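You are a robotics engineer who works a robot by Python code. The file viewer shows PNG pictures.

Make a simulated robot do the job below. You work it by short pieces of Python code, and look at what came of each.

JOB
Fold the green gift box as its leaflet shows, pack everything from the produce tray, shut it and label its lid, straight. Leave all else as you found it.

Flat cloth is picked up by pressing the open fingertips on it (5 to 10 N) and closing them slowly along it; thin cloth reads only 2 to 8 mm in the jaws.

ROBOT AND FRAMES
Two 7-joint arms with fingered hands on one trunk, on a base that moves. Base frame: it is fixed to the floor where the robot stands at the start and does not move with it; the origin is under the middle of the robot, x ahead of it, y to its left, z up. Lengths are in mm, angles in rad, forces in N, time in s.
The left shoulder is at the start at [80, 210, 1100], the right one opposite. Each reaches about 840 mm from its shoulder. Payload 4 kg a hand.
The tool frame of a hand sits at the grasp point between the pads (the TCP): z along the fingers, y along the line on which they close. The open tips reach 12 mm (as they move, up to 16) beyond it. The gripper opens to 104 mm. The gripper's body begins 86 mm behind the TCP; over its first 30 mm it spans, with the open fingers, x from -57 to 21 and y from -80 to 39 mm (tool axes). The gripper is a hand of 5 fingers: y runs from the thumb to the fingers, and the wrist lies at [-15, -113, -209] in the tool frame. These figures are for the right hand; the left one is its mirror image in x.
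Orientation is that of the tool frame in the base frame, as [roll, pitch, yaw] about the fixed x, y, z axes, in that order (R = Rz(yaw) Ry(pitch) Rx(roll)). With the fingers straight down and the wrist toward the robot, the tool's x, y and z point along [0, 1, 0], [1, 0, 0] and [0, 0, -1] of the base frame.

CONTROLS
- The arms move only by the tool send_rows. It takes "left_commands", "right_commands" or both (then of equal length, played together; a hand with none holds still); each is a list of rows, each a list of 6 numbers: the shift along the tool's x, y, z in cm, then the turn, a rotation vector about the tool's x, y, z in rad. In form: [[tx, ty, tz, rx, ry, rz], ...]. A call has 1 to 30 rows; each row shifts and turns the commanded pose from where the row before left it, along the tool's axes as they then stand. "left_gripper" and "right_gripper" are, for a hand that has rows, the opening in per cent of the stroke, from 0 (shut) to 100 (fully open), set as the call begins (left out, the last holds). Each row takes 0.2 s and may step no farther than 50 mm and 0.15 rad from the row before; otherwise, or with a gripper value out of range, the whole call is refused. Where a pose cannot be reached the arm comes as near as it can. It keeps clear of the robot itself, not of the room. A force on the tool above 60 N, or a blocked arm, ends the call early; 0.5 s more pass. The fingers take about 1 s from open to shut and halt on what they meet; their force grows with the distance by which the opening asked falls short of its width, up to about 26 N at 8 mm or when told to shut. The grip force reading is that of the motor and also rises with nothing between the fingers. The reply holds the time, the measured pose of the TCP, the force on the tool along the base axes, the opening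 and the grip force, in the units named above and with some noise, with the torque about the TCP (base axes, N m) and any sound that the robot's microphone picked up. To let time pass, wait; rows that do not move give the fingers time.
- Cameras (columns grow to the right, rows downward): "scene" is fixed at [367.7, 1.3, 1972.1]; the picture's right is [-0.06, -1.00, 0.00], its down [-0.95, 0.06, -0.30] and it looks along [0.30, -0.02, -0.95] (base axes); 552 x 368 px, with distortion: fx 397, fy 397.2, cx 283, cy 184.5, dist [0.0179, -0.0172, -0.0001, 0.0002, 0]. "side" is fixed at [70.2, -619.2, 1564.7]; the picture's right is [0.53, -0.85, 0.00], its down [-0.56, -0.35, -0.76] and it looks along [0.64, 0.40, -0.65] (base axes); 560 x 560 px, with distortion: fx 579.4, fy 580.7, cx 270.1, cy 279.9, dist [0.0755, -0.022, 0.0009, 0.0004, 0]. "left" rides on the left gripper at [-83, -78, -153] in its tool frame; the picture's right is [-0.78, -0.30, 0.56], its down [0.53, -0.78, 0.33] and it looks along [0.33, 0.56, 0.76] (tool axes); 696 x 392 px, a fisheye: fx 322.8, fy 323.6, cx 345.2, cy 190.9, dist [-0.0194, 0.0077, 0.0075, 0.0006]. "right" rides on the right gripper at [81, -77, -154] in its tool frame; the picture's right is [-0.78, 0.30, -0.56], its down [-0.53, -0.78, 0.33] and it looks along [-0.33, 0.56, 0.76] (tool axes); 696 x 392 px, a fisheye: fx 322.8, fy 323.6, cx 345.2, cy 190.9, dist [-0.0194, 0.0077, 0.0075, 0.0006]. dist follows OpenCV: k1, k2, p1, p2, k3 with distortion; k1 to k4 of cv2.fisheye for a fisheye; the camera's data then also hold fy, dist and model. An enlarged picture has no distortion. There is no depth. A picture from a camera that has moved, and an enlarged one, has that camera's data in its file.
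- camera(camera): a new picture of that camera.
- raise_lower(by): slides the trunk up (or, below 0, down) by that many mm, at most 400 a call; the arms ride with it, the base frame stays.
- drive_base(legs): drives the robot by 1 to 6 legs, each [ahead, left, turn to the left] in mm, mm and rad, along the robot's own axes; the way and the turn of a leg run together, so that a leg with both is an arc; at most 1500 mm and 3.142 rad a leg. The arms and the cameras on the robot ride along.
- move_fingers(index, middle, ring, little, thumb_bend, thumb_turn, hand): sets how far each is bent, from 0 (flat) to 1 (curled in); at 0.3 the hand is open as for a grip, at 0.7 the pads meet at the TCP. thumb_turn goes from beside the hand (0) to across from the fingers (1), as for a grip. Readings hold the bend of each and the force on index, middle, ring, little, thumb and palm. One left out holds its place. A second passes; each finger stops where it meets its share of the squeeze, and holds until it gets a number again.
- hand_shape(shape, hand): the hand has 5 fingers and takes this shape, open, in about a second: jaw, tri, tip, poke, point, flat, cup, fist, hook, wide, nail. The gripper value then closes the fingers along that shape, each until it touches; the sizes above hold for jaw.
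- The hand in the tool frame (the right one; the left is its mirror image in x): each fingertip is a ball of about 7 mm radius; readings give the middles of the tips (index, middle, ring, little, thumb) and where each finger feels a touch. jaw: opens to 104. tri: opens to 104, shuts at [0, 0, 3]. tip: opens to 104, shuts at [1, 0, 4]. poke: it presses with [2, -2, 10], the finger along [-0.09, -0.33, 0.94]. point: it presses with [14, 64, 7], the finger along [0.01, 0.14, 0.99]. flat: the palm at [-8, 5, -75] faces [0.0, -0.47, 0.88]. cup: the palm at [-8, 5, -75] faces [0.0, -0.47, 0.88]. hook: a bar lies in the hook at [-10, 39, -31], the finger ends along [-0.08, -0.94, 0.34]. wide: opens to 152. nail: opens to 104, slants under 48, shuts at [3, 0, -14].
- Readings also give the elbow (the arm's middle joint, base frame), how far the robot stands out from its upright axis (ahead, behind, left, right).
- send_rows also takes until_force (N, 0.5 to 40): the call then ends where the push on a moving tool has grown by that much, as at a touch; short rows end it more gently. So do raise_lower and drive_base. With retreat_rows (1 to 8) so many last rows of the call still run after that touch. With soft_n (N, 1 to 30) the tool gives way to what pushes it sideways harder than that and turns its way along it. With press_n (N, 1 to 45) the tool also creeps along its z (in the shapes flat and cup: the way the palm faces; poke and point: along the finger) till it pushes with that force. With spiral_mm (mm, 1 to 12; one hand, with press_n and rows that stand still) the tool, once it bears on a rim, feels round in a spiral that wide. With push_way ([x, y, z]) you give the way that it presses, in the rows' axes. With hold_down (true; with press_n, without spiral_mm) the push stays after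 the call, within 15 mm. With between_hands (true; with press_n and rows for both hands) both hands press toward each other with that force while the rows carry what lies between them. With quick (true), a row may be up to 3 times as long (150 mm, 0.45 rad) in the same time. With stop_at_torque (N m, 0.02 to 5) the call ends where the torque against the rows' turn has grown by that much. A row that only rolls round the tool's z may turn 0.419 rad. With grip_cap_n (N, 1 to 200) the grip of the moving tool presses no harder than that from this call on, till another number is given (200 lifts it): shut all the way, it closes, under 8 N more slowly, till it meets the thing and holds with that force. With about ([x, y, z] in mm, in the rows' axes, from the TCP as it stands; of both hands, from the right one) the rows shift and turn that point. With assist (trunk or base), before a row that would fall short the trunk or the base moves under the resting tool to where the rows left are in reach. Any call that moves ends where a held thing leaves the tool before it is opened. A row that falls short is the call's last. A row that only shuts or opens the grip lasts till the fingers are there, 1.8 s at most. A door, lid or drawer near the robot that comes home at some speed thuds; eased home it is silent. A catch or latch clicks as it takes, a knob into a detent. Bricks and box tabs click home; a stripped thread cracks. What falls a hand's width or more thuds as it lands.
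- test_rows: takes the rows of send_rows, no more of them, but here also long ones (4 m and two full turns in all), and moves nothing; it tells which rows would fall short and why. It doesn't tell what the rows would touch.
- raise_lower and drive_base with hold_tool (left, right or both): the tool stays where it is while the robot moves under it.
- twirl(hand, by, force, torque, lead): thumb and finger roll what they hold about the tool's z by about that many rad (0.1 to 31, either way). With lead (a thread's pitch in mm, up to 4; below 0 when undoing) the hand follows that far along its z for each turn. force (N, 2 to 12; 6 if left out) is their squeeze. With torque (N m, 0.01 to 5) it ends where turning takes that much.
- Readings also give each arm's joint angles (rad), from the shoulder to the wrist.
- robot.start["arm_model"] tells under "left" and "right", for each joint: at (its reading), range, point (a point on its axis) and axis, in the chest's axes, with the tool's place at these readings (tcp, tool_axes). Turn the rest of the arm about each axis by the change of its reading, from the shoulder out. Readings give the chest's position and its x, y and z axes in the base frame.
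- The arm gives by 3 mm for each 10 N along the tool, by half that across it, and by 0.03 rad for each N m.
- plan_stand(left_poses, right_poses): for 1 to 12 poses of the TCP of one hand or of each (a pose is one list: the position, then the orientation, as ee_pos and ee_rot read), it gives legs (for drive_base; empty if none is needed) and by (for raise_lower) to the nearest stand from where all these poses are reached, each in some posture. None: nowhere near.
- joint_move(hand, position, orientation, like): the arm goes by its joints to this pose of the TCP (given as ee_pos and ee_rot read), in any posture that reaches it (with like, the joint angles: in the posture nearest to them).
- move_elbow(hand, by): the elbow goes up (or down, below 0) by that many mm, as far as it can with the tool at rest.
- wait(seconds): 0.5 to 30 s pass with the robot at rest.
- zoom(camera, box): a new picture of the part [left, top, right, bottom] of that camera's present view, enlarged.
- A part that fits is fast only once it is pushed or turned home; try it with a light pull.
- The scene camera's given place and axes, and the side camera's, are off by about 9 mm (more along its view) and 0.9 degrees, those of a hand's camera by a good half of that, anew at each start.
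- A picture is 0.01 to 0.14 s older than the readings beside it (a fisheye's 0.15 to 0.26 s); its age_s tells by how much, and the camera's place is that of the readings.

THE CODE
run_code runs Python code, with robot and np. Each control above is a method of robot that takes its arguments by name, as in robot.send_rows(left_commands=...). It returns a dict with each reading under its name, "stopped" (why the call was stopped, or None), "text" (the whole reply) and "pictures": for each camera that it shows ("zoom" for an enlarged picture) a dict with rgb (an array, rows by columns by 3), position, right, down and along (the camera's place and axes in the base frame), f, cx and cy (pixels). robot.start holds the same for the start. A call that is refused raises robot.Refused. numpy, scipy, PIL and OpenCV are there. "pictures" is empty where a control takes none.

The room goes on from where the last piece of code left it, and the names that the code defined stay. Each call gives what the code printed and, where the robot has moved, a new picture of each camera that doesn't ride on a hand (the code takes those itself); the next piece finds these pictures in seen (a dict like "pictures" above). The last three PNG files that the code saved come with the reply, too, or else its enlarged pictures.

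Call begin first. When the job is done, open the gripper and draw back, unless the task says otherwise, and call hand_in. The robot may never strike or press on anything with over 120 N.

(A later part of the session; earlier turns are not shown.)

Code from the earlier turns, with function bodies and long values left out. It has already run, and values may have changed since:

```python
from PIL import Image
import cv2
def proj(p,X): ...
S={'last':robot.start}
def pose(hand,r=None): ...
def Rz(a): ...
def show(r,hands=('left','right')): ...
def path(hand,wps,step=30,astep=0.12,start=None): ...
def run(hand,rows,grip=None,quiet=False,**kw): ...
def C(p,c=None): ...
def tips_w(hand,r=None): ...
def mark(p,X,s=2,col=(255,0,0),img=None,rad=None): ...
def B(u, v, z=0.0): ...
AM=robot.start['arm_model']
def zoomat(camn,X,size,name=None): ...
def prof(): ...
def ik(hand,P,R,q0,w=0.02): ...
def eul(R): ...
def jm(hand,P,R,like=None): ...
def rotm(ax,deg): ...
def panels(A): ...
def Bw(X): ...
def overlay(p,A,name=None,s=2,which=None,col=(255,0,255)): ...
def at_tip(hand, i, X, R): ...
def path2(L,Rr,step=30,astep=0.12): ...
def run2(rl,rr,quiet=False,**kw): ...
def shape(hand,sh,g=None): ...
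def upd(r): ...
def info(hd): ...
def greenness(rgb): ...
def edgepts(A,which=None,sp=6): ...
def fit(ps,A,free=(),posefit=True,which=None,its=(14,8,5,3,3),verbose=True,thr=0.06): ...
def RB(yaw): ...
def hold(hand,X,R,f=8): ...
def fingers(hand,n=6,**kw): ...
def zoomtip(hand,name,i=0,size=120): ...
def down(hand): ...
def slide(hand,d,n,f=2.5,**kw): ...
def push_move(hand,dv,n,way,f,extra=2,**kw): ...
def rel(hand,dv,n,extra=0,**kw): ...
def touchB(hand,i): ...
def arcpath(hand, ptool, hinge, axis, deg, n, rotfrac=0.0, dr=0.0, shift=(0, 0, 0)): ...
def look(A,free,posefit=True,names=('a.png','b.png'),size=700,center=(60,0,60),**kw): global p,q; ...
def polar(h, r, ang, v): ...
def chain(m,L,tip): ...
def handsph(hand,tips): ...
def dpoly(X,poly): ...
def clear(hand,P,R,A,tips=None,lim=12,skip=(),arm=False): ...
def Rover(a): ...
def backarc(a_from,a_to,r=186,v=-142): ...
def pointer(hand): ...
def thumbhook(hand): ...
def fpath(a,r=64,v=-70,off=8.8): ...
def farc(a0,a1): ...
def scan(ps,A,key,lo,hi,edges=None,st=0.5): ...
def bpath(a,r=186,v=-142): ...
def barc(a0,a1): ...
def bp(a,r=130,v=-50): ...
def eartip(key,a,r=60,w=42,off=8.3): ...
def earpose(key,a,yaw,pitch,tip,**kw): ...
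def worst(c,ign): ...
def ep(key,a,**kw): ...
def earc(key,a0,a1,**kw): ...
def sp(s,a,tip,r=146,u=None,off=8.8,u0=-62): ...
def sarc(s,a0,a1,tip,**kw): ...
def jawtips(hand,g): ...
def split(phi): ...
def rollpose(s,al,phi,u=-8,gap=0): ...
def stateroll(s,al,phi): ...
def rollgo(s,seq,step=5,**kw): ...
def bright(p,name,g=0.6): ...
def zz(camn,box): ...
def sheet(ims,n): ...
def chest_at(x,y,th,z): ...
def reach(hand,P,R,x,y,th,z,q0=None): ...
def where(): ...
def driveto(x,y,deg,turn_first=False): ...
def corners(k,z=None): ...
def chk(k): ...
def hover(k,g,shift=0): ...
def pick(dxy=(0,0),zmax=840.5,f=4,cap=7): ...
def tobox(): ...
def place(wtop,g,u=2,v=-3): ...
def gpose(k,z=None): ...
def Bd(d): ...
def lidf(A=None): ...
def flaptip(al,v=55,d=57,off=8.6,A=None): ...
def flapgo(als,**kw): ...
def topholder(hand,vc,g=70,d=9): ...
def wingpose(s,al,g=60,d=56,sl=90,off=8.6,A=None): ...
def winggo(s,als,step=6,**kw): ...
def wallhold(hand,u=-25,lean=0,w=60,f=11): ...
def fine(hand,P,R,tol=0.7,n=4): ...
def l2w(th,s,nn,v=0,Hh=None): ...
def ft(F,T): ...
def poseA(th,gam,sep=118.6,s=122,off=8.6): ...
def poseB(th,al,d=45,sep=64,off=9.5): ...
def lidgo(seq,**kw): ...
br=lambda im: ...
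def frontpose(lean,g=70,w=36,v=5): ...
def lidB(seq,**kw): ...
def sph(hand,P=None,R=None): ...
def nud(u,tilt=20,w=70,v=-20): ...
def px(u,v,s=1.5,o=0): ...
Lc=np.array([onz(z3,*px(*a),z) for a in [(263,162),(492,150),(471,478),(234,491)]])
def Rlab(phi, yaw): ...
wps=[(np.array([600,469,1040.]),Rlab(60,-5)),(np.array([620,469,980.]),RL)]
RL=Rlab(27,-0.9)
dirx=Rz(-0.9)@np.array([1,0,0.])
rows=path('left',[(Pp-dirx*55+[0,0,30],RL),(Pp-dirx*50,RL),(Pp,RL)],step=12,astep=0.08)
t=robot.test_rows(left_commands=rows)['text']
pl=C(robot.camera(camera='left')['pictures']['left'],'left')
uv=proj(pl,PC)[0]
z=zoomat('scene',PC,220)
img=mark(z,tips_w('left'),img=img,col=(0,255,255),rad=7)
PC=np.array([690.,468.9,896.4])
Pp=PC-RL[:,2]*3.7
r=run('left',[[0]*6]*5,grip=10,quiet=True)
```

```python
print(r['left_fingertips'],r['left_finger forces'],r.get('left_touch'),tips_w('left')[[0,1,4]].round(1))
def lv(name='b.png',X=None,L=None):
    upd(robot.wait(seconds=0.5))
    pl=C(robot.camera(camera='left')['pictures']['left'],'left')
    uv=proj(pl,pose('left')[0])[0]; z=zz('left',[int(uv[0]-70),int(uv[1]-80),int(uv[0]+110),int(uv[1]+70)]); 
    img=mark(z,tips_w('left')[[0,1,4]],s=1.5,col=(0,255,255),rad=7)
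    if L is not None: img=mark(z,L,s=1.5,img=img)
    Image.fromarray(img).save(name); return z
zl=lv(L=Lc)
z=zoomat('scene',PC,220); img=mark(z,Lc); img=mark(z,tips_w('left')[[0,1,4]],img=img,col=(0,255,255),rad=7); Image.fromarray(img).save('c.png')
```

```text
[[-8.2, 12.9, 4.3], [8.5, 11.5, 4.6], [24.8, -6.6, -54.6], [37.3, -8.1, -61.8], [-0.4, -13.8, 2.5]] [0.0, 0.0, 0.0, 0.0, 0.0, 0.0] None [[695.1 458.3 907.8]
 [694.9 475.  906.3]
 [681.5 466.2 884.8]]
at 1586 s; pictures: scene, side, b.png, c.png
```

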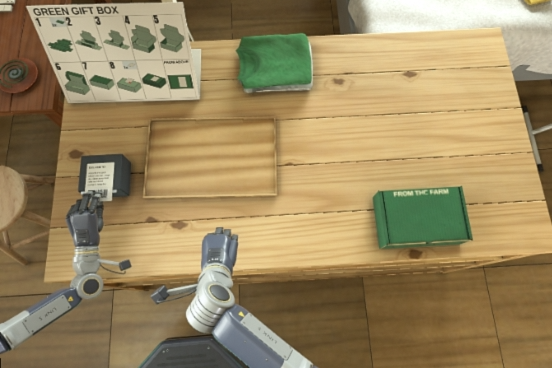

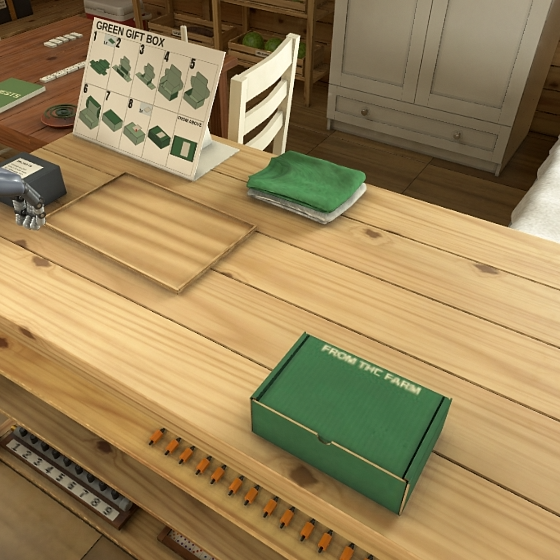

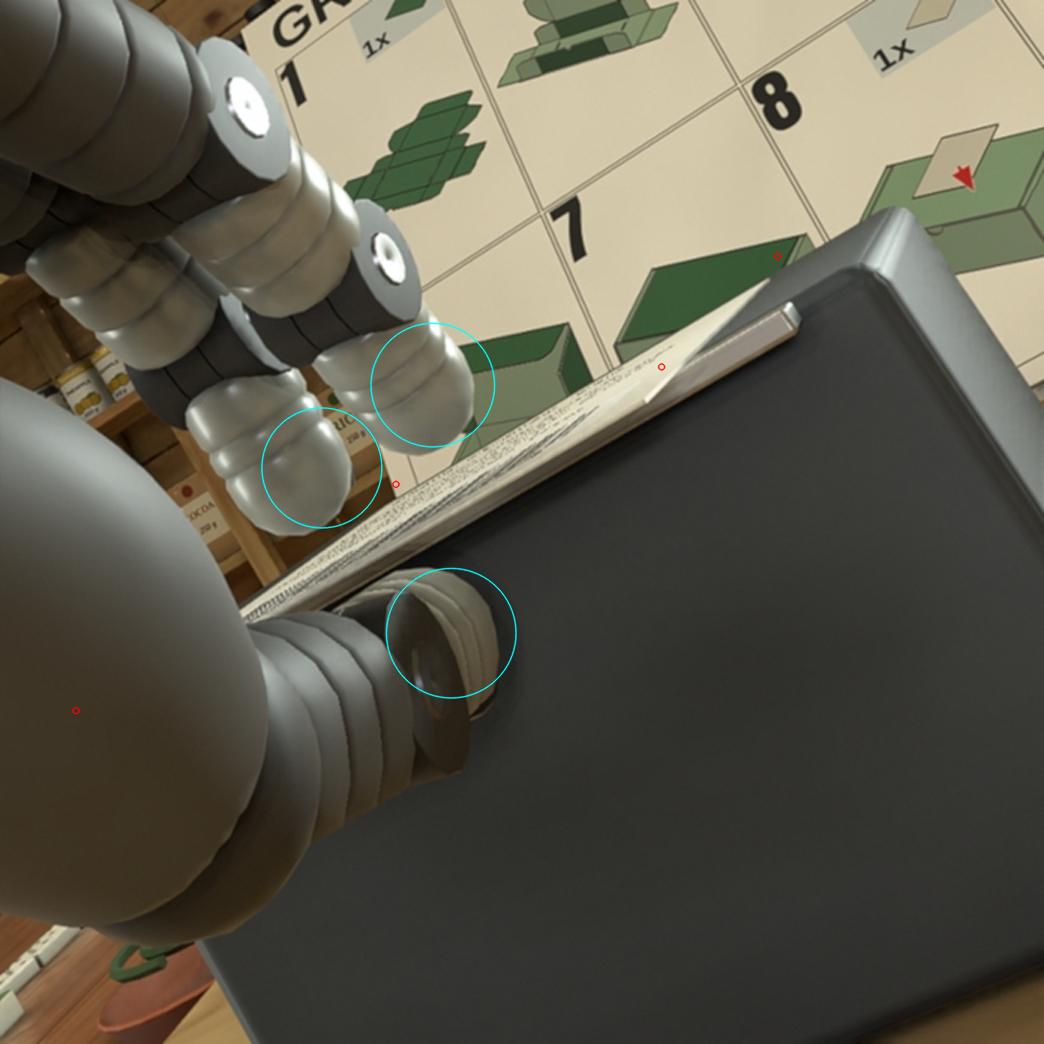

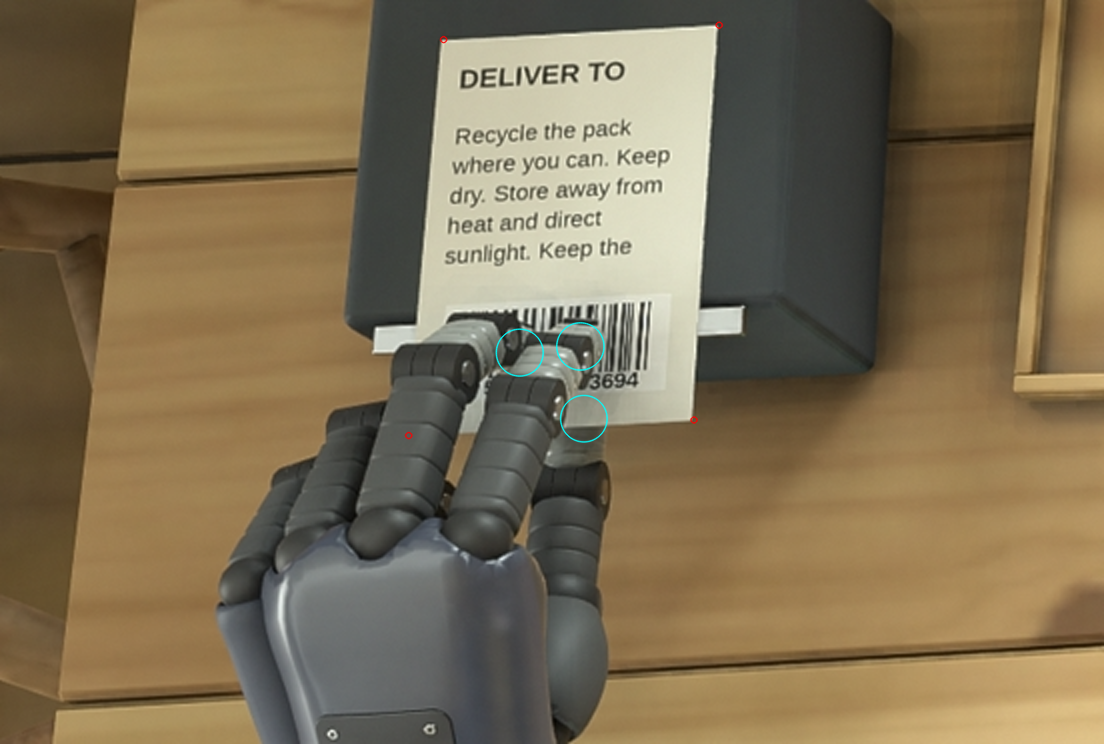

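```python
r=rel('left',[3.5,2,0],2,extra=2); print(tips_w('left')[[0,1,4]].round(1),r['left_finger forces'],r['left_wrist_force'])
r=run('left',[[0]*6]*8,grip=0,grip_cap_n=10,quiet=True); print(r['text'][:1200])
print(tips_w('left')[[0,1,4]].round(1))
zl=lv(L=Lc)
z=zoomat('scene',PC,220); img=mark(z,Lc); img=mark(z,tips_w('left')[[0,1,4]],img=img,col=(0,255,255),rad=7); Image.fromarray(img).save('c.png')
```

```text
[[699.1 460.8 907.2]
 [698.9 477.5 905.7]
 [685.5 468.7 884.2]] [0.1, 0.0, 0.1, 0.0, 0.0, 0.0] [0.1, -0.6, -0.1]
time: 1589.2
left_ee_pos: [689.5, 468.8, 898.0]
left_ee_rot: [2.036, 0.002, 1.557]
left_wrist_force: [-1.4, 0.3, 1.9]
left_mean force: [0.22, 0.08, 1.03]
left_ft_torque: [0.05, -0.18, 0.0]
left_gripper_width: 0.7
left_gripper_force: 10.0
left_shape: tri
left_bend: [0.7, 0.7, 1.0, 1.0, 0.69, 1.0]
left_finger forces: [3.4, 7.8, 0.0, 0.1, 10.3, 0.1]
left_fingertips: [[-8.7, 5.9, 2.2], [7.8, 7.4, 4.0], [24.9, -4.4, -65.6], [36.5, -5.4, -71.1], [-0.5, -6.3, 2.0]]
left_touch: [[-8.7, 0.5, 6.4], [4.9, 2.7, 10.5], -, -, [-1.3, -5.6, -7.3]]
left_joint angles: [0.468, 0.852, -1.848, 1.056, -1.168, -1.073, 2.325]
left_elbow: [289.7, 698.3, 1031.3]
right_ee_pos: [482.6, 121.5, 1028.1]
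right_ee_rot: [3.134, -0.003, 1.568]
right_wrist_force: [0.4, 0.4, 0.3]
right_mean force: [0.07, 0.12, 0.04]
right_ft_torque: [0.01, 0.01, 0.03]
right_gripper_width: 50.7
right_gripper_force: 0.0
right_shape: jaw
right_bend: [0.51, 0.51, 0.51, 0.51, 0.5, 1.0]
right_finger forces: [0.0, 0.0, 0.0, 0.0, 0.0, 0.0]
right_fingertips: [[5.5, 31.7, 4.3], [-10.3, 31.8, 3.5], [-26.7, 32.9, 0.7], [-41.4, 35.0, -12.5], [-0.1, -33.3, 3.0]]
right_joint angles: [1.215, 1.618, -1.555, 2.056, 1.096, -1.147, 0.965]
right_elbow: [1
[[694.  460.  902.3]
 [696.5 476.5 902.8]
 [688.5 468.3 891.5]]
at 1590 s; pictures: scene, side, b.png, c.png
```

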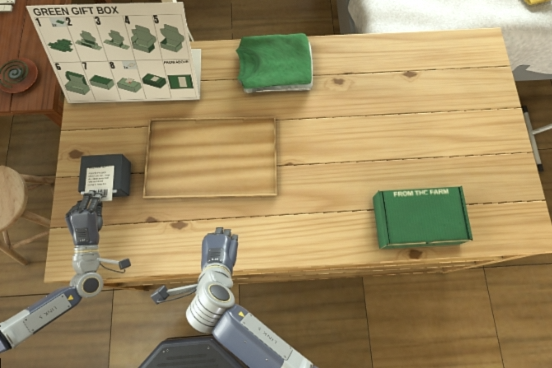

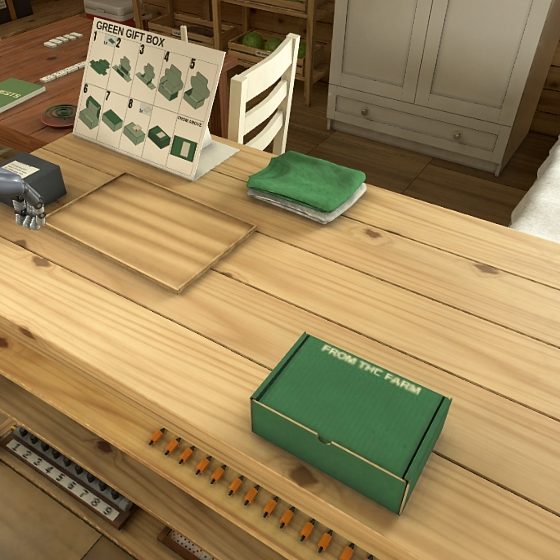

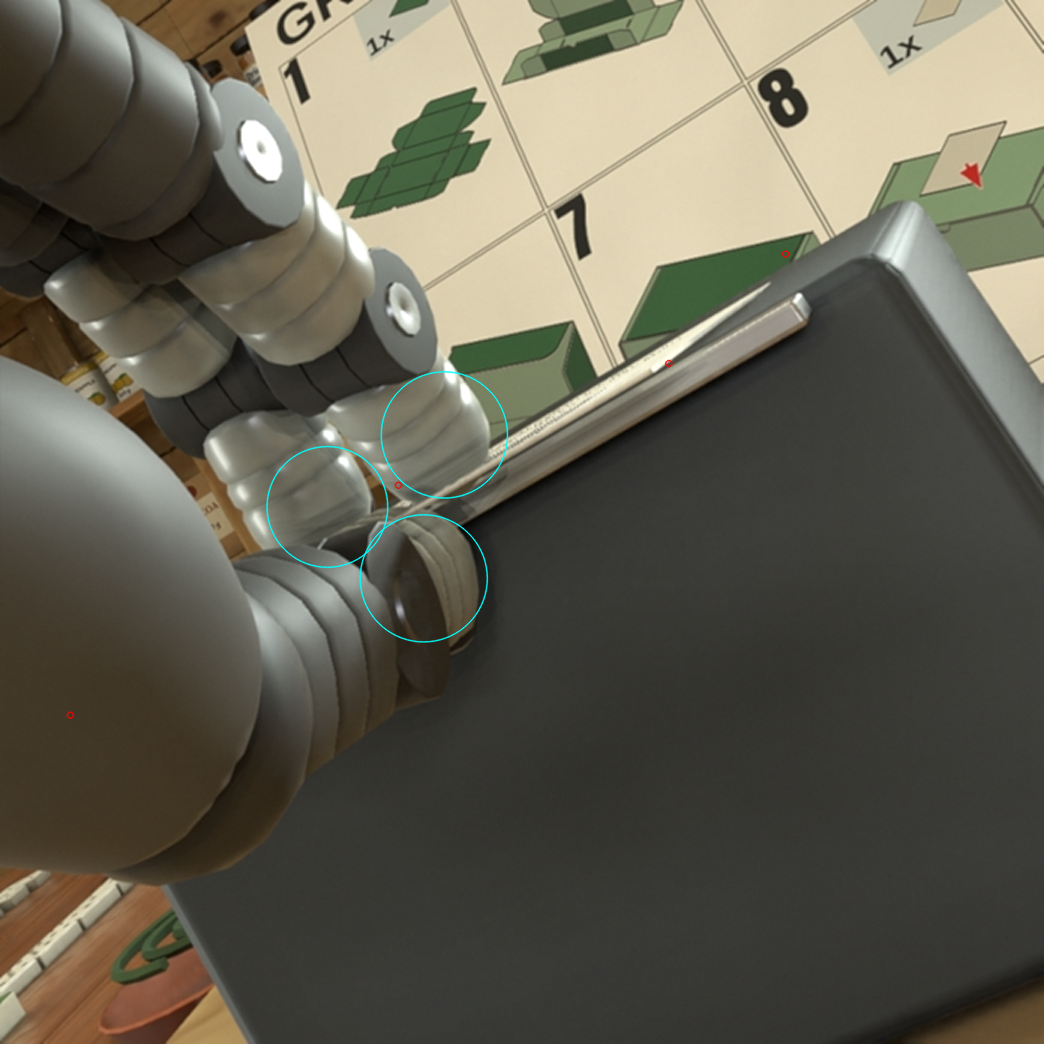

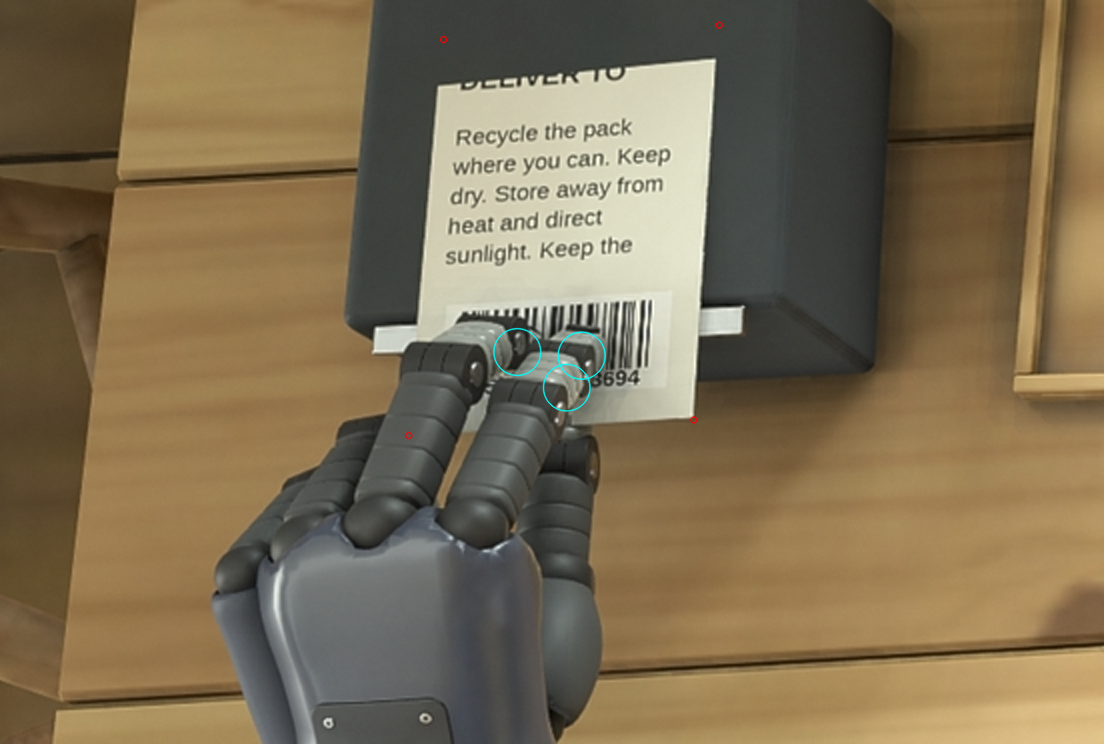

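```python
for k in range(6):
    r=rel('left',[-1,0,4],2,extra=1); print(r['stopped'],r['left_wrist_force'],r['left_finger forces'],r.get('left_touch'),r['left_gripper_width'], [l for l in r['text'].split('\n') if 'ound' in l])
    if r['stopped'] or np.linalg.norm(r['left_wrist_force'])>8: break
zl=lv(L=Lc)
z=zoomat('scene',PC+[40,0,0],240); img=mark(z,Lc); img=mark(z,tips_w('left')[[0,1,4]],img=img,col=(0,255,255),rad=7); Image.fromarray(img).save('c.png')
```

```text
None [1.1, 0.5, 1.5] [3.1, 6.7, 0.0, 0.0, 8.6, 0.0] [[-8.4, 0.9, 5.3], [6.2, 2.5, 9.3], None, None, [0.3, -3.7, -5.2]] 1.6 []
None [-0.3, -0.7, 0.8] [3.2, 5.2, 0.1, 0.0, 7.7, 0.0] [[-8.8, 0.7, 5.3], [6.9, 2.4, 7.6], None, None, [0.4, -1.3, -1.8]] 1.7 []
None [-0.1, 1.3, 0.5] [2.5, 5.0, 0.0, 0.0, 7.1, 0.0] [[-8.5, 1.2, 5.4], [6.7, 2.1, 5.9], None, None, [-0.6, -0.5, -0.3]] 1.3 []
None [-1.4, 0.1, 0.7] [2.5, 4.7, 0.0, 0.0, 6.9, 0.1] [[-9.2, 0.5, 4.5], [8.2, 0.1, 4.7], None, None, [-0.2, -0.9, 1.2]] 1.2 []
None [0.2, -0.3, -0.5] [2.6, 4.4, 0.0, 0.1, 6.9, 0.0] [[-9.1, 1.0, 3.3], [8.4, 0.5, 4.3], None, None, [-0.2, -1.1, 1.6]] 1.2 []
None [-0.2, -0.2, 0.0] [2.5, 4.4, 0.0, 0.1, 6.8, 0.1] [[-8.7, 1.5, 4.4], [8.2, -0.5, 4.3], None, None, [0.1, -1.1, 0.5]] 1.5 []
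at 1595 s; pictures: scene, side, b.png, c.png
```

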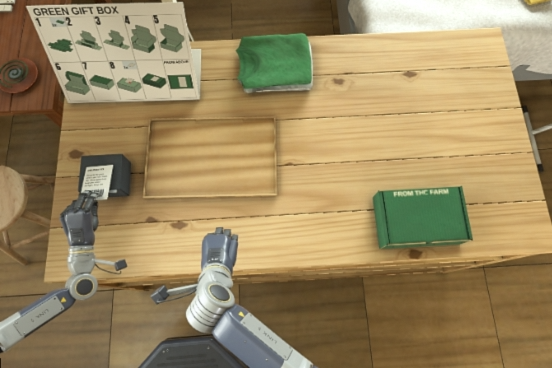

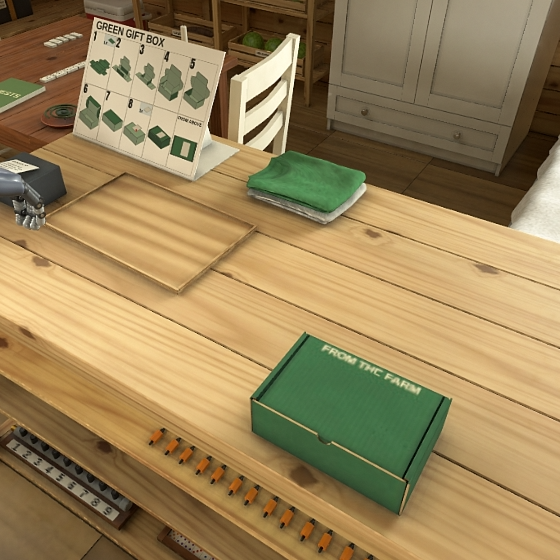

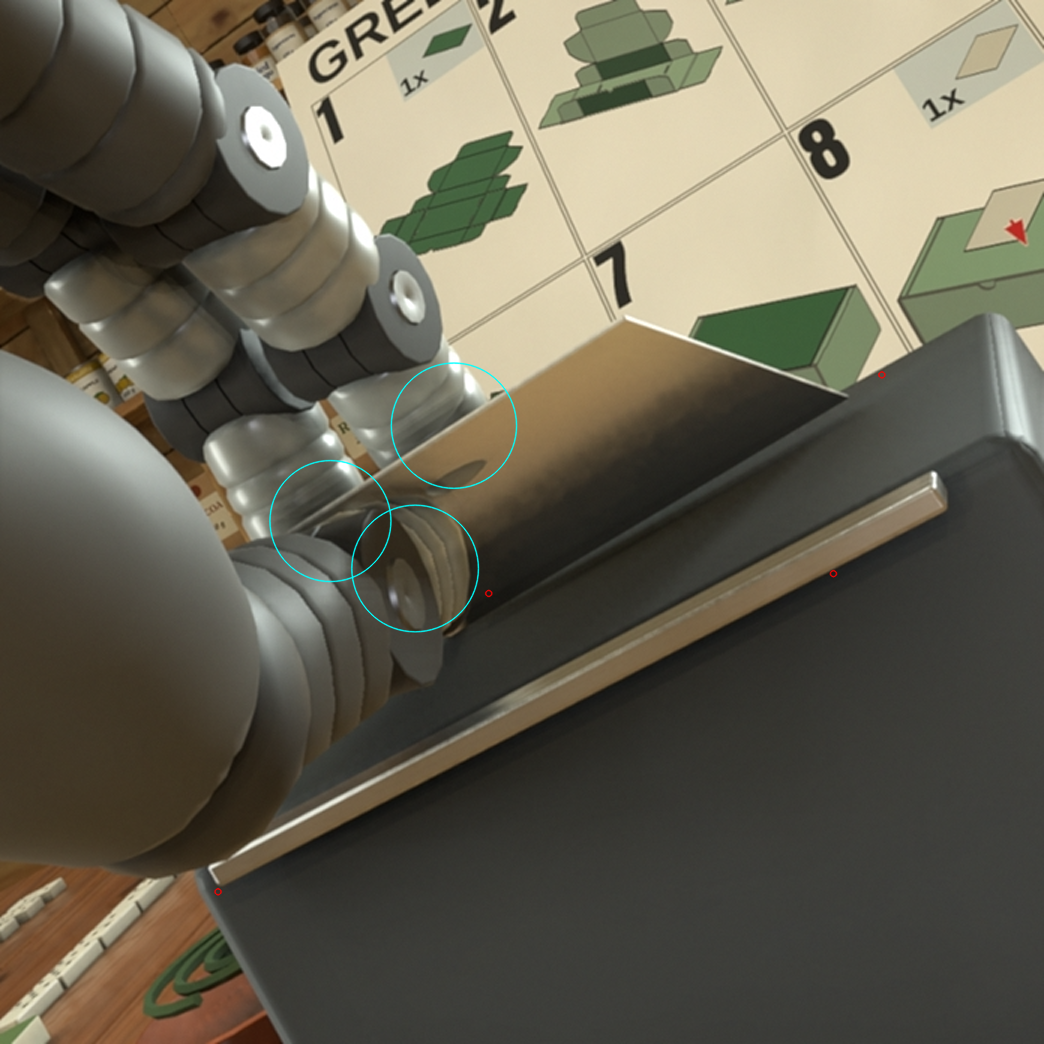

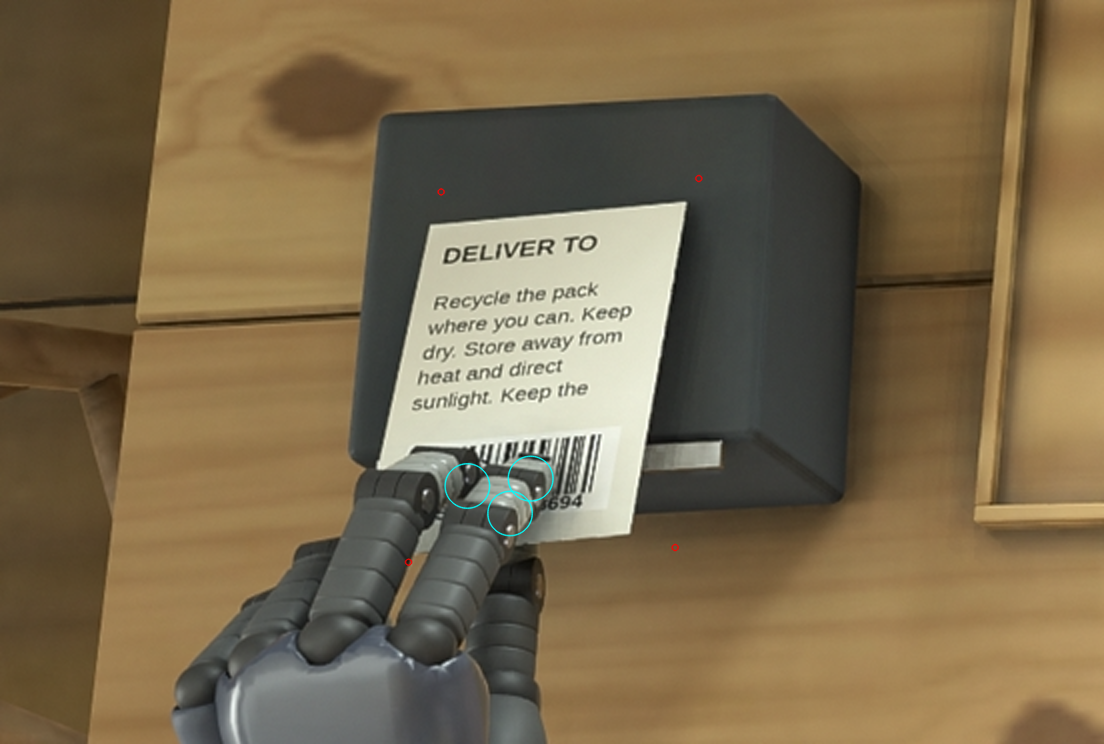

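```python
for k in range(6):
    r=rel('left',[0,0,8],2,extra=1); print(r['stopped'],r['left_wrist_force'],r['left_finger forces'],r.get('left_touch'),r['left_gripper_width'])
    if r['stopped'] or np.linalg.norm(r['left_wrist_force'])>8: break
print(r['left_fingertips']); show(r,('left',))
zl=lv()
z=zoomat('scene',pose('left')[0]+[40,0,0],240); Image.fromarray(cv2.resize(z['rgb'],None,fx=2,fy=2,interpolation=cv2.INTER_CUBIC)).save('c.png')
```

```text
None [-1.0, -0.1, -0.4] [2.7, 4.2, 0.0, 0.0, 6.8, 0.0] [[-8.4, 0.7, 3.5], [8.0, 0.7, 3.8], None, None, [-0.2, -0.8, 0.3]] 1.5
None [0.4, 0.4, 0.2] [2.9, 4.0, 0.0, 0.0, 6.9, 0.0] [[-8.7, 1.1, 3.0], [8.0, 0.4, 2.4], None, None, [0.5, -0.2, 2.3]] 1.5
None [-0.7, -1.0, 0.0] [3.1, 3.9, 0.0, 0.1, 7.0, 0.0] [[-9.4, 1.3, 2.6], [7.6, 0.0, 2.4], None, None, [0.6, 0.7, 2.6]] 1.4
None [-0.9, 0.2, 0.2] [3.0, 4.1, 0.1, 0.0, 7.0, 0.0] [[-9.0, 1.1, 3.1], [8.0, 0.6, 3.5], None, None, [0.1, -0.4, 2.5]] 1.4
None [0.2, 0.1, 0.6] [3.0, 3.9, 0.0, 0.0, 7.0, 0.0] [[-10.7, 0.2, 3.6], [8.4, 1.0, 2.9], None, None, [-0.8, 0.7, 1.2]] 1.4
None [-0.1, 0.4, -0.5] [3.1, 4.1, 0.0, 0.0, 7.3, 0.0] [[-9.8, 1.1, 2.7], [8.5, 0.4, 2.4], None, None, [0.1, 0.2, 2.3]] 0.0
[[-10.1, 7.7, 2.4], [8.8, 4.6, 2.9], [25.1, -3.9, -66.4], [36.5, -5.4, -71.1], [-0.6, -5.1, 2.5]]
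l pos [684.1, 470.0, 971.2] rot [2.041, 0.002, 1.559] F [-0.1, 0.4, -0.5] w 0.0 ff [3.1, 4.1, 0.0, 0.0, 7.3, 0.0]
at 1601 s; pictures: scene, side, b.png, c.png
```

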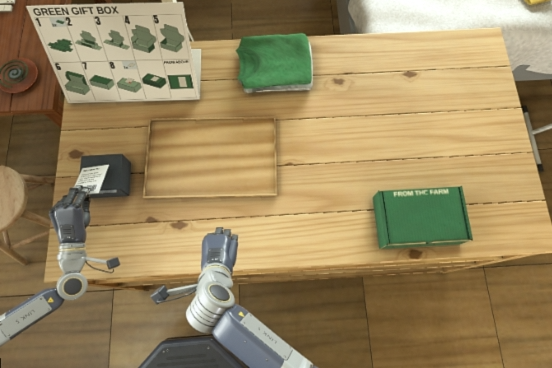

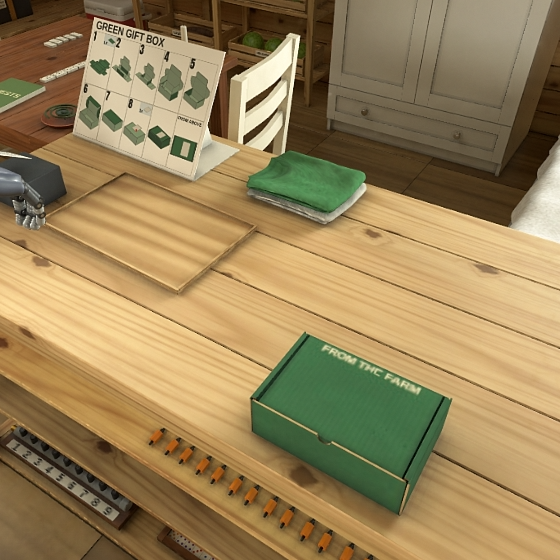

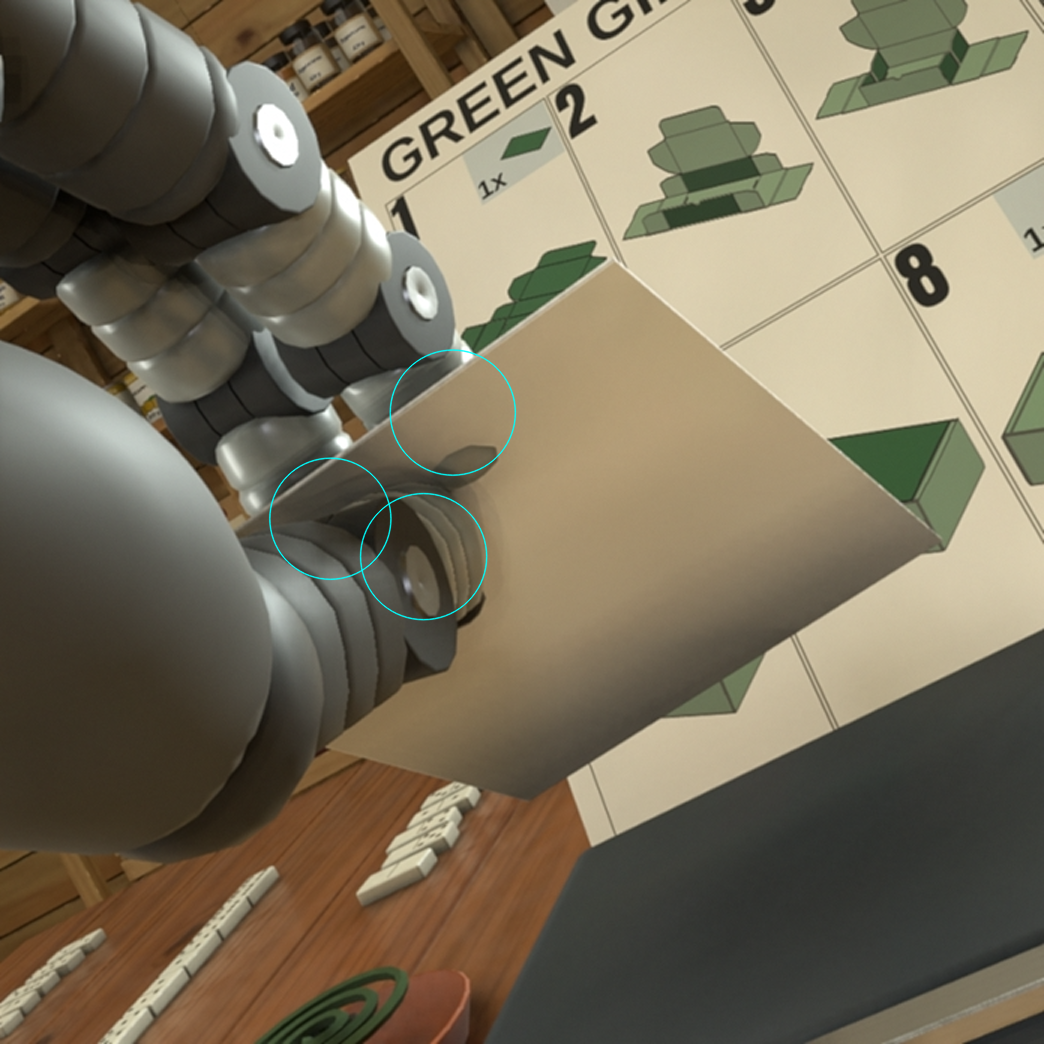

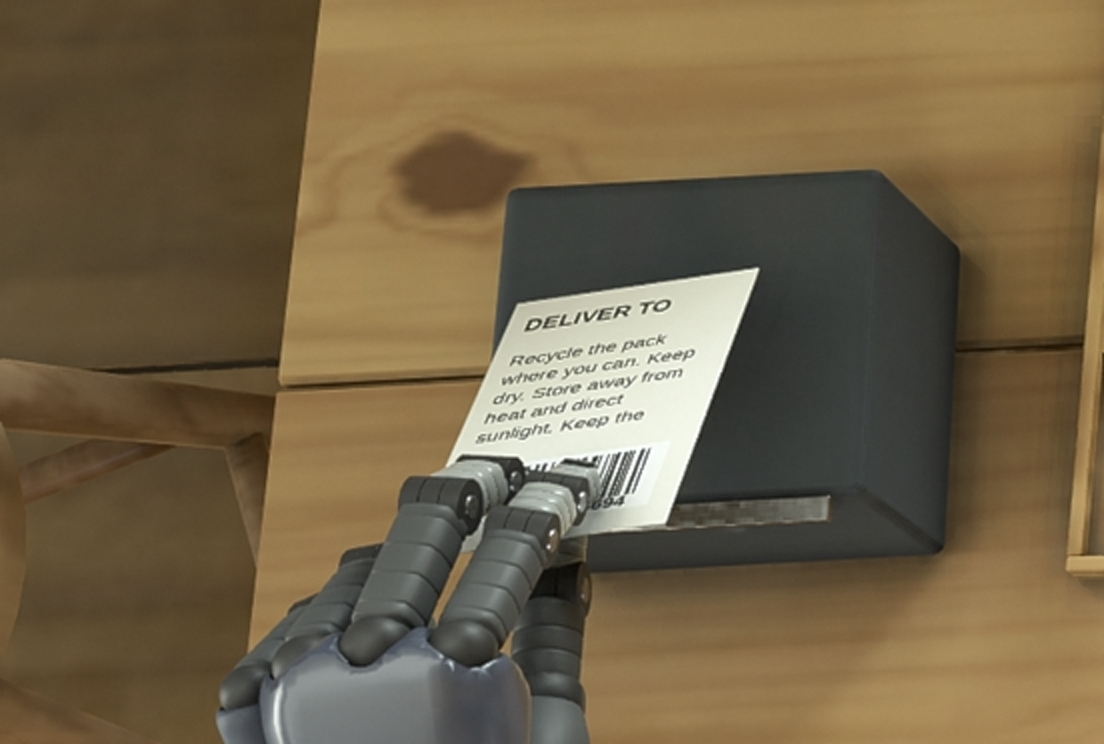

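```python
def gi():
    r=S['last']; print(r['left_gripper_width'],r['left_gripper_force'],r['left_finger forces'],np.array(r['left_fingertips'])[[0,1,4]].tolist(),r.get('left_touch'),r['left_bend'])
for k in range(3):
    upd(robot.wait(seconds=1)); gi()
r=run('left',[[0]*6]*5,grip_cap_n=5,quiet=True); print(r['stopped']); gi()
for k in range(3):
    upd(robot.wait(seconds=1)); gi()
zl=lv()
z=zoomat('scene',pose('left')[0]+[40,0,0],240); Image.fromarray(cv2.resize(z['rgb'],None,fx=2,fy=2,interpolation=cv2.INTER_CUBIC)).save('c.png')
```

```text
0.0 10.0 [3.3, 4.1, 0.0, 0.0, 7.3, 0.0] [[-10.1, 7.7, 2.4], [8.8, 4.6, 2.9], [-0.6, -5.1, 2.5]] [[-10.2, 1.4, 2.9], [8.1, -0.2, 2.7], None, None, [0.2, -0.5, 1.9]] [0.7, 0.71, 1.0, 1.0, 0.71, 1.0]
1.4 9.6 [2.9, 4.0, 0.0, 0.0, 6.9, 0.1] [[-8.8, 5.9, 2.9], [8.8, 4.6, 2.9], [0.0, -5.3, 2.6]] [[-10.2, 1.1, 2.6], [7.6, -0.1, 2.6], None, None, [0.1, -0.2, 1.7]] [0.7, 0.71, 1.0, 1.0, 0.69, 1.0]
1.4 9.9 [2.9, 4.0, 0.1, 0.0, 6.9, 0.0] [[-8.8, 5.9, 2.9], [8.8, 4.6, 2.9], [0.0, -5.3, 2.6]] [[-10.2, 1.4, 3.6], [7.9, -0.1, 2.9], None, None, [-0.5, -0.1, 1.5]] [0.7, 0.71, 1.0, 1.0, 0.69, 1.0]
None
0.2 5.0 [1.7, 1.6, 0.1, 0.0, 3.5, 0.0] [[-8.5, 5.8, 4.3], [9.7, 4.4, 2.2], [0.3, -6.6, 3.2]] [[-9.3, 0.8, 3.7], [9.2, -0.7, 3.1], None, None, [0.3, -1.6, 3.4]] [0.7, 0.71, 1.0, 1.0, 0.7, 1.0]
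0.2 4.9 [1.8, 1.7, 0.1, 0.0, 3.4, 0.0] [[-8.5, 5.8, 4.3], [9.7, 4.4, 2.2], [0.3, -6.6, 3.2]] [[-9.3, 1.1, 3.0], [8.4, -0.6, 3.2], None, None, [0.1, -0.7, 3.0]] [0.7, 0.71, 1.0, 1.0, 0.7, 1.0]
0.2 5.6 [1.8, 1.8, 0.1, 0.0, 3.7, 0.1] [[-8.5, 5.8, 4.3], [9.7, 4.4, 2.2], [0.1, -5.9, 2.1]] [[-8.3, -0.2, 3.6], [9.0, -0.3, 3.4], None, None, [1.0, 0.1, 3.0]] [0.7, 0.71, 1.0, 1.0, 0.71, 1.0]
0.2 4.7 [1.8, 1.8, 0.0, 0.0, 3.6, 0.0] [[-8.5, 5.8, 4.3], [9.7, 4.4, 2.2], [0.1, -5.9, 2.1]] [[-9.2, 0.3, 2.4], [8.7, 0.0, 2.8], None, None, [1.4, -0.3, 3.4]] [0.7, 0.71, 1.0, 1.0, 0.71, 1.0]
at 1609 s; pictures: scene, side, b.png, c.png
```

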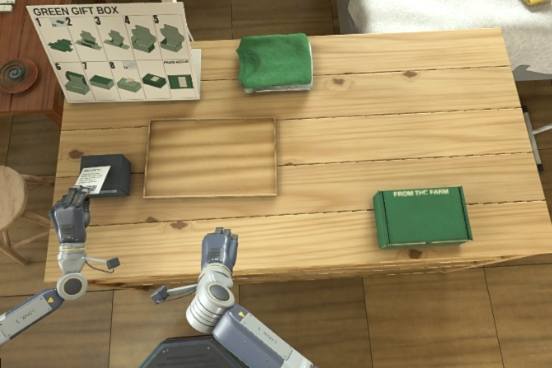

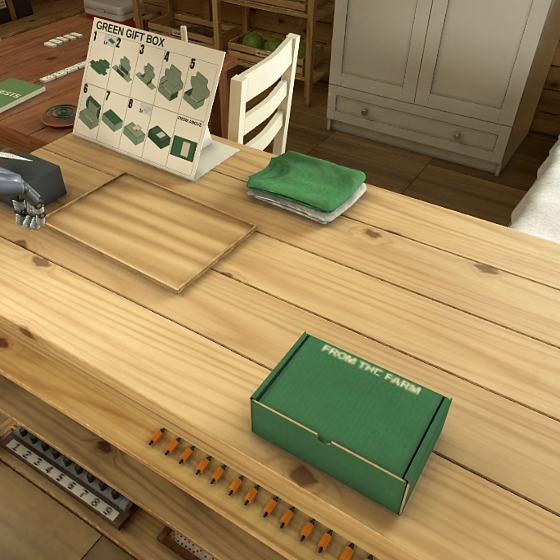

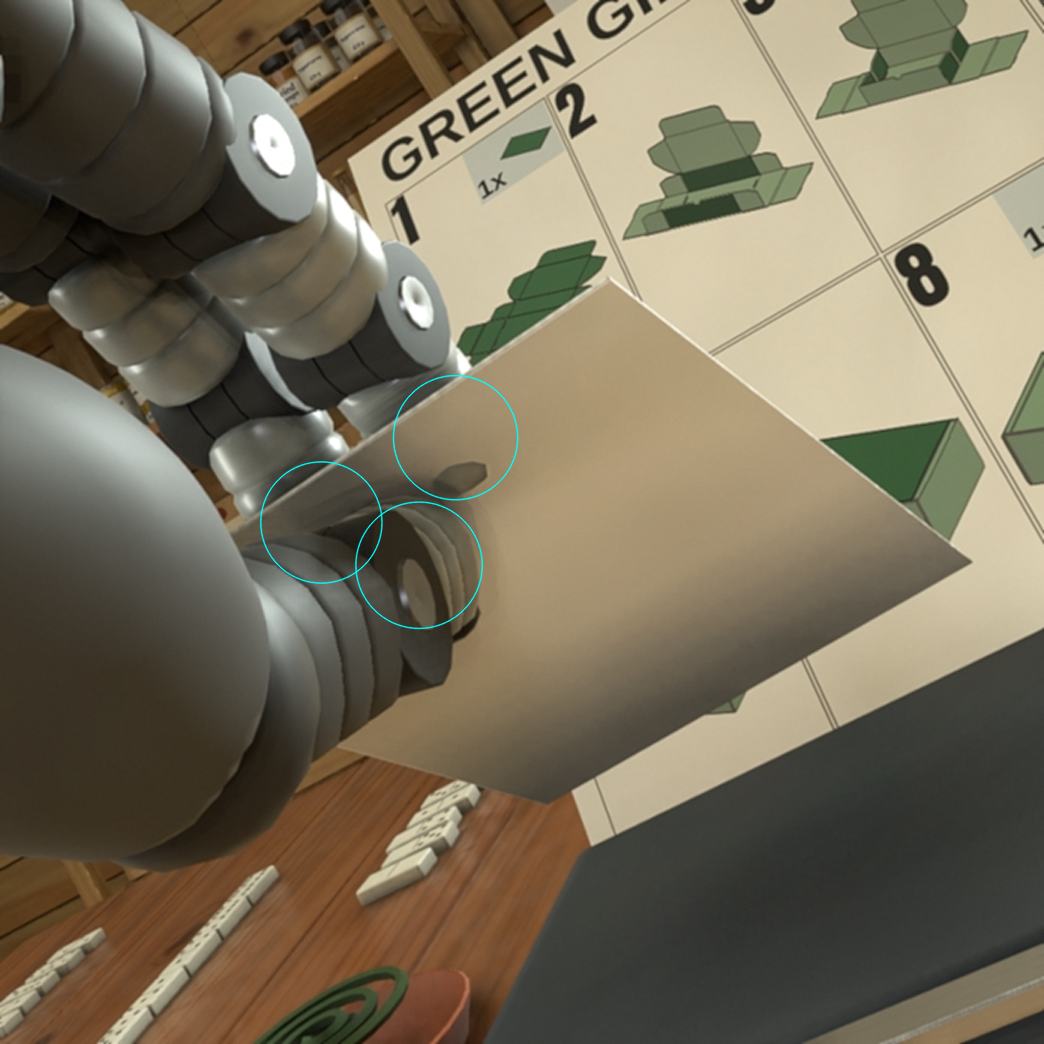

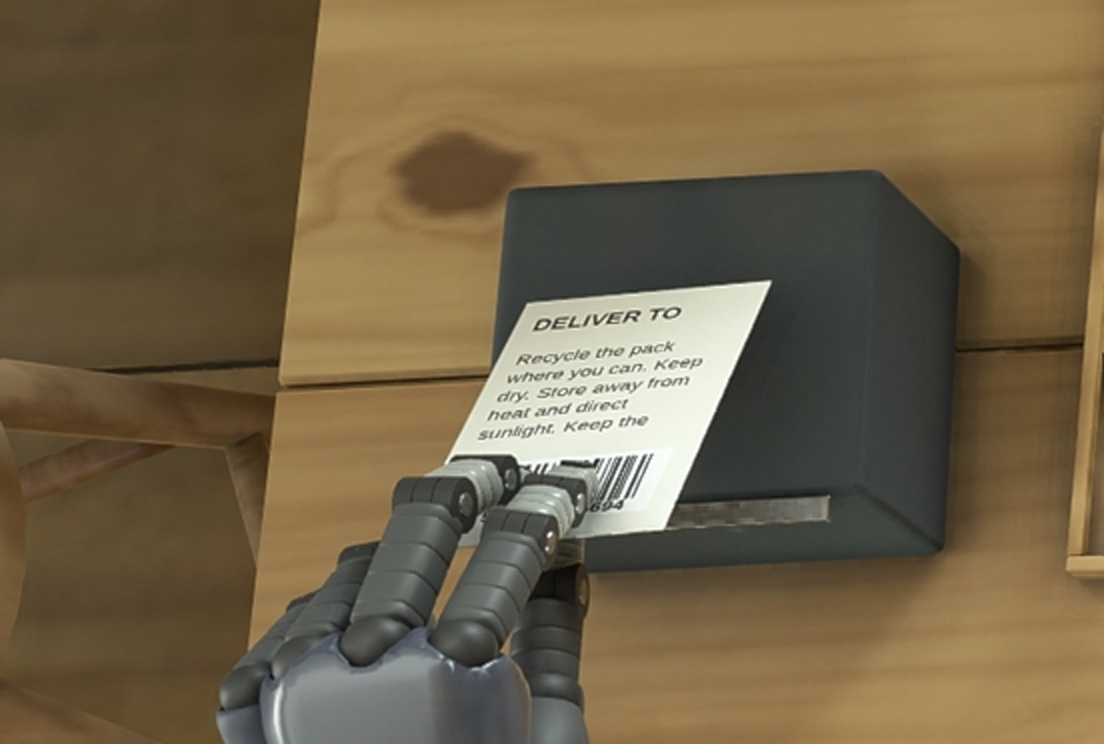

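```python
r=rel('left',[-40,0,45],6,extra=1); gi(); show(r,('left',))
qL=S['last']['left_joint angles']; qR=S['last']['right_joint angles']; print(np.array(AM['left']['range']).round(2).tolist()); print(np.array(AM['right']['range']).round(2).tolist())
for x,y,th,z in [(0,-460,0,1229),(0,-520,0,1229),(30,-460,0,1229),(30,-520,0,1229),(30,-400,0,1229),(0,-400,0,1229),(30,-460,0,1180),(0,-460,0,1180)]:
    print((x,y,th,z))
    for ph,w in ((25,135),(30,108)): print('   L',reach('left',B(-45,-20.5,w),Rlab(ph,-0.7),x,y,th,z,qL))
    print('   R',reach('right',B(47,-20,87),RB(90),x,y,th,z,qR))
```

```text
0.2 5.2 [1.8, 1.9, 0.0, 0.1, 3.6, 0.0] [[-8.5, 5.8, 4.3], [9.7, 4.4, 2.2], [0.1, -5.9, 2.1]] [[-8.9, 0.4, 2.8], [9.1, 0.4, 3.3], None, None, [0.3, -0.1, 2.6]] [0.7, 0.71, 1.0, 1.0, 0.71, 1.0]
l pos [644.4, 471.2, 1015.7] rot [2.045, 0.002, 1.555] F [0.3, 0.5, 0.2] w 0.2 ff [1.8, 1.9, 0.0, 0.1, 3.6, 0.0]
[[-1.87, 1.87], [-1.15, 2.16], [-2.57, 2.57], [0.03, 2.57], [-2.86, 2.86], [-2.01, 2.01], [-3.0, 3.0]]
[[-1.87, 1.87], [-1.15, 2.16], [-2.57, 2.57], [0.03, 2.57], [-2.86, 2.86], [-2.01, 2.01], [-3.0, 3.0]]
(0, -460, 0, 1229)
   L (np.float64(0.0), np.float64(0.0), array([ 0.4,  0.7, -1.9,  1.5, -1.2, -1.4,  1.9]), 'sw', np.float64(407.0), 'elb', array([ 245., -150.,  999.]))
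   L (np.float64(0.0), np.float64(0.0), array([ 0.4,  0.7, -1.9,  1.5, -1.1, -1.4,  1.9]), 'sw', np.float64(411.0), 'elb', array([ 240., -152.,  995.]))
   R (np.float64(0.0), np.float64(0.0), array([ 0.1,  1.3, -1.1,  0.5,  1.7, -1.3, -1.3]), 'sw', np.float64(573.0), 'elb', array([ 360., -702., 1132.]))
(0, -520, 0, 1229)
   L (np.float64(0.0), np.float64(0.0), array([ 0.7,  0.8, -2.1,  1.6, -1.2, -1.4,  1.9]), 'sw', np.float64(382.0), 'elb', array([ 228., -157., 1016.]))
   L (np.float64(0.0), np.float64(0.0), array([ 0.7,  0.7, -2.1,  1.6, -1.1, -1.4,  1.9]), 'sw', np.float64(386.0), 'elb', array([ 224., -159., 1013.]))
   R (np.float64(0.0), np.float64(0.0), array([-0.1,  1.3, -1.1,  0.3,  1.7, -1.2, -1.3]), 'sw', np.float64(586.0), 'elb', array([ 364., -710., 1141.]))
(30, -460, 0, 1229)
   L (np.float64(0.0), np.float64(0.0), array([ 0.5,  0.6, -2. ,  1.6, -1.2, -1.5,  1.8]), 'sw', np.float64(392.0), 'elb', array([ 262., -147.,  991.]))
   L (np.float64(0.0), np.float64(0.0), array([ 0.5,  0.6, -2. ,  1.6, -1.2, -1.4,  1.8]), 'sw', np.float64(396.0), 'elb', array([ 257., -148.,  988.]))
   R (np.float64(0.0), np.float64(0.0), array([ 0.2,  1.2, -1.2,  0.8,  1.7, -1.2, -1.2]), 'sw', np.float64(544.0), 'elb', array([ 379., -737., 1119.]))
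(30, -520, 0, 1229)
   L (np.float64(0.0), np.float64(0.0), array([ 0.8,  0.7, -2.2,  1.7, -1.2, -1.5,  1.9]), 'sw', np.float64(366.0), 'elb', array([ 252., -153., 1015.]))
   L (np.float64(0.0), np.float64(0.0), array([ 0.8,  0.7, -2.2,  1.7, -1.1, -1.4,  1.9]), 'sw', np.float64(371.0), 'elb', array([ 249., -154., 1012.]))
   R (np.float64(0.0), np.float64(0.0), array([ 0. ,  1.2, -1.2,  0.6,  1.7, -1.2, -1.1]), 'sw', np.float64(558.0), 'elb', array([ 389., -751., 1126.]))
(30, -400, 0, 1229)
   L (np.float64(0.0), np.float64(0.0), array([ 0.1,  0.6, -1.8,  1.4, -1.1, -1.6,  1.8]), 'sw', np.float64(425.0), 'elb', array([ 287., -146.,  992.]))
   L (np.float64(0.0), np.float64(0.0), array([ 0.1,  0.6, -1.8,  1.4, -1.1, -1.5,  1.8]), 'sw', np.float64(429.0), 'elb', array([ 283., -146.,  988.]))
   R (np.float64(0.0), np.float64(0.0), array([ 0.3,  1.2, -1.2,  0.8,  1.7, -1.3, -1.2]), 'sw', np.float64(537.0), 'elb', array([ 365., -713., 1116.]))
(0, -400, 0, 1229)
   L (np.float64(0.0), np.float64(0.0), array([ 0.1,  0.7, -1.7,  1.4, -1.1, -1.5,  1.9]), 'sw', np.float64(438.0), 'elb', array([ 271., -148., 1003.]))
   L (np.float64(0.0), np.float64(0.0), array([ 0.1,  0.7, -1.7,  1.4, -1. , -1.5,  1.9]), 'sw', np.float64(442.0), 'elb', array([ 267., -149.,  999.]))
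   R (np.float64(0.0), np.float64(0.0), array([ 0.2,  1.2, -1.2,  0.6,  1.7, -1.3, -1.4]), 'sw', np.float64(567.0), 'elb', array([ 351., -681., 1127.]))
(30, -460, 0, 1180)
   L (np.float64(0.0), np.float64(0.0), array([ 0.5,  0.7, -1.9,  1.7, -1.2, -1.5,  1.7]), 'sw', np.float64(357.0), 'elb', array([ 271., -142.,  951.]))
   L (np.float64(0.0), np.float64(0.0), array([ 0.5,  0.7, -1.9,  1.7, -1.1, -1.5,  1.7]), 'sw', np.float64(361.0), 'elb', array([ 267., -142.,  948.]))
   R (np.float64(0.0), np.float64(0.0), array([ 0.2,  1.3, -1.2,  0.8,  1.7, -1.3, -1.1]), 'sw', np.float64(536.0), 'elb', array([ 385., -744., 1092.]))
(0, -460, 0, 1180)
   L (np.float64(0.0), np.float64(0.0), array([ 0.4,  0.7, -1.9,  1.7, -1.1, -1.4,  1.7]), 'sw', np.float64(373.0), 'elb', array([ 254., -144.,  960.]))
   L (np.float64(0.0), np.float64(0.0), array([ 0.5,  0.7, -1.9,  1.6, -1. , -1.4,  1.7]), 'sw', np.float64(377.0), 'elb', array([ 250., -145.,  956.]))
   R (np.float64(0.0), np.float64(0.0), array([ 0.1,  1.3, -1.1,  0.6,  1.7, -1.3, -1.2]), 'sw', np.float64(566.0), 'elb', array([ 365., -712., 1103.]))
at 1610 s; pictures: scene, side
```

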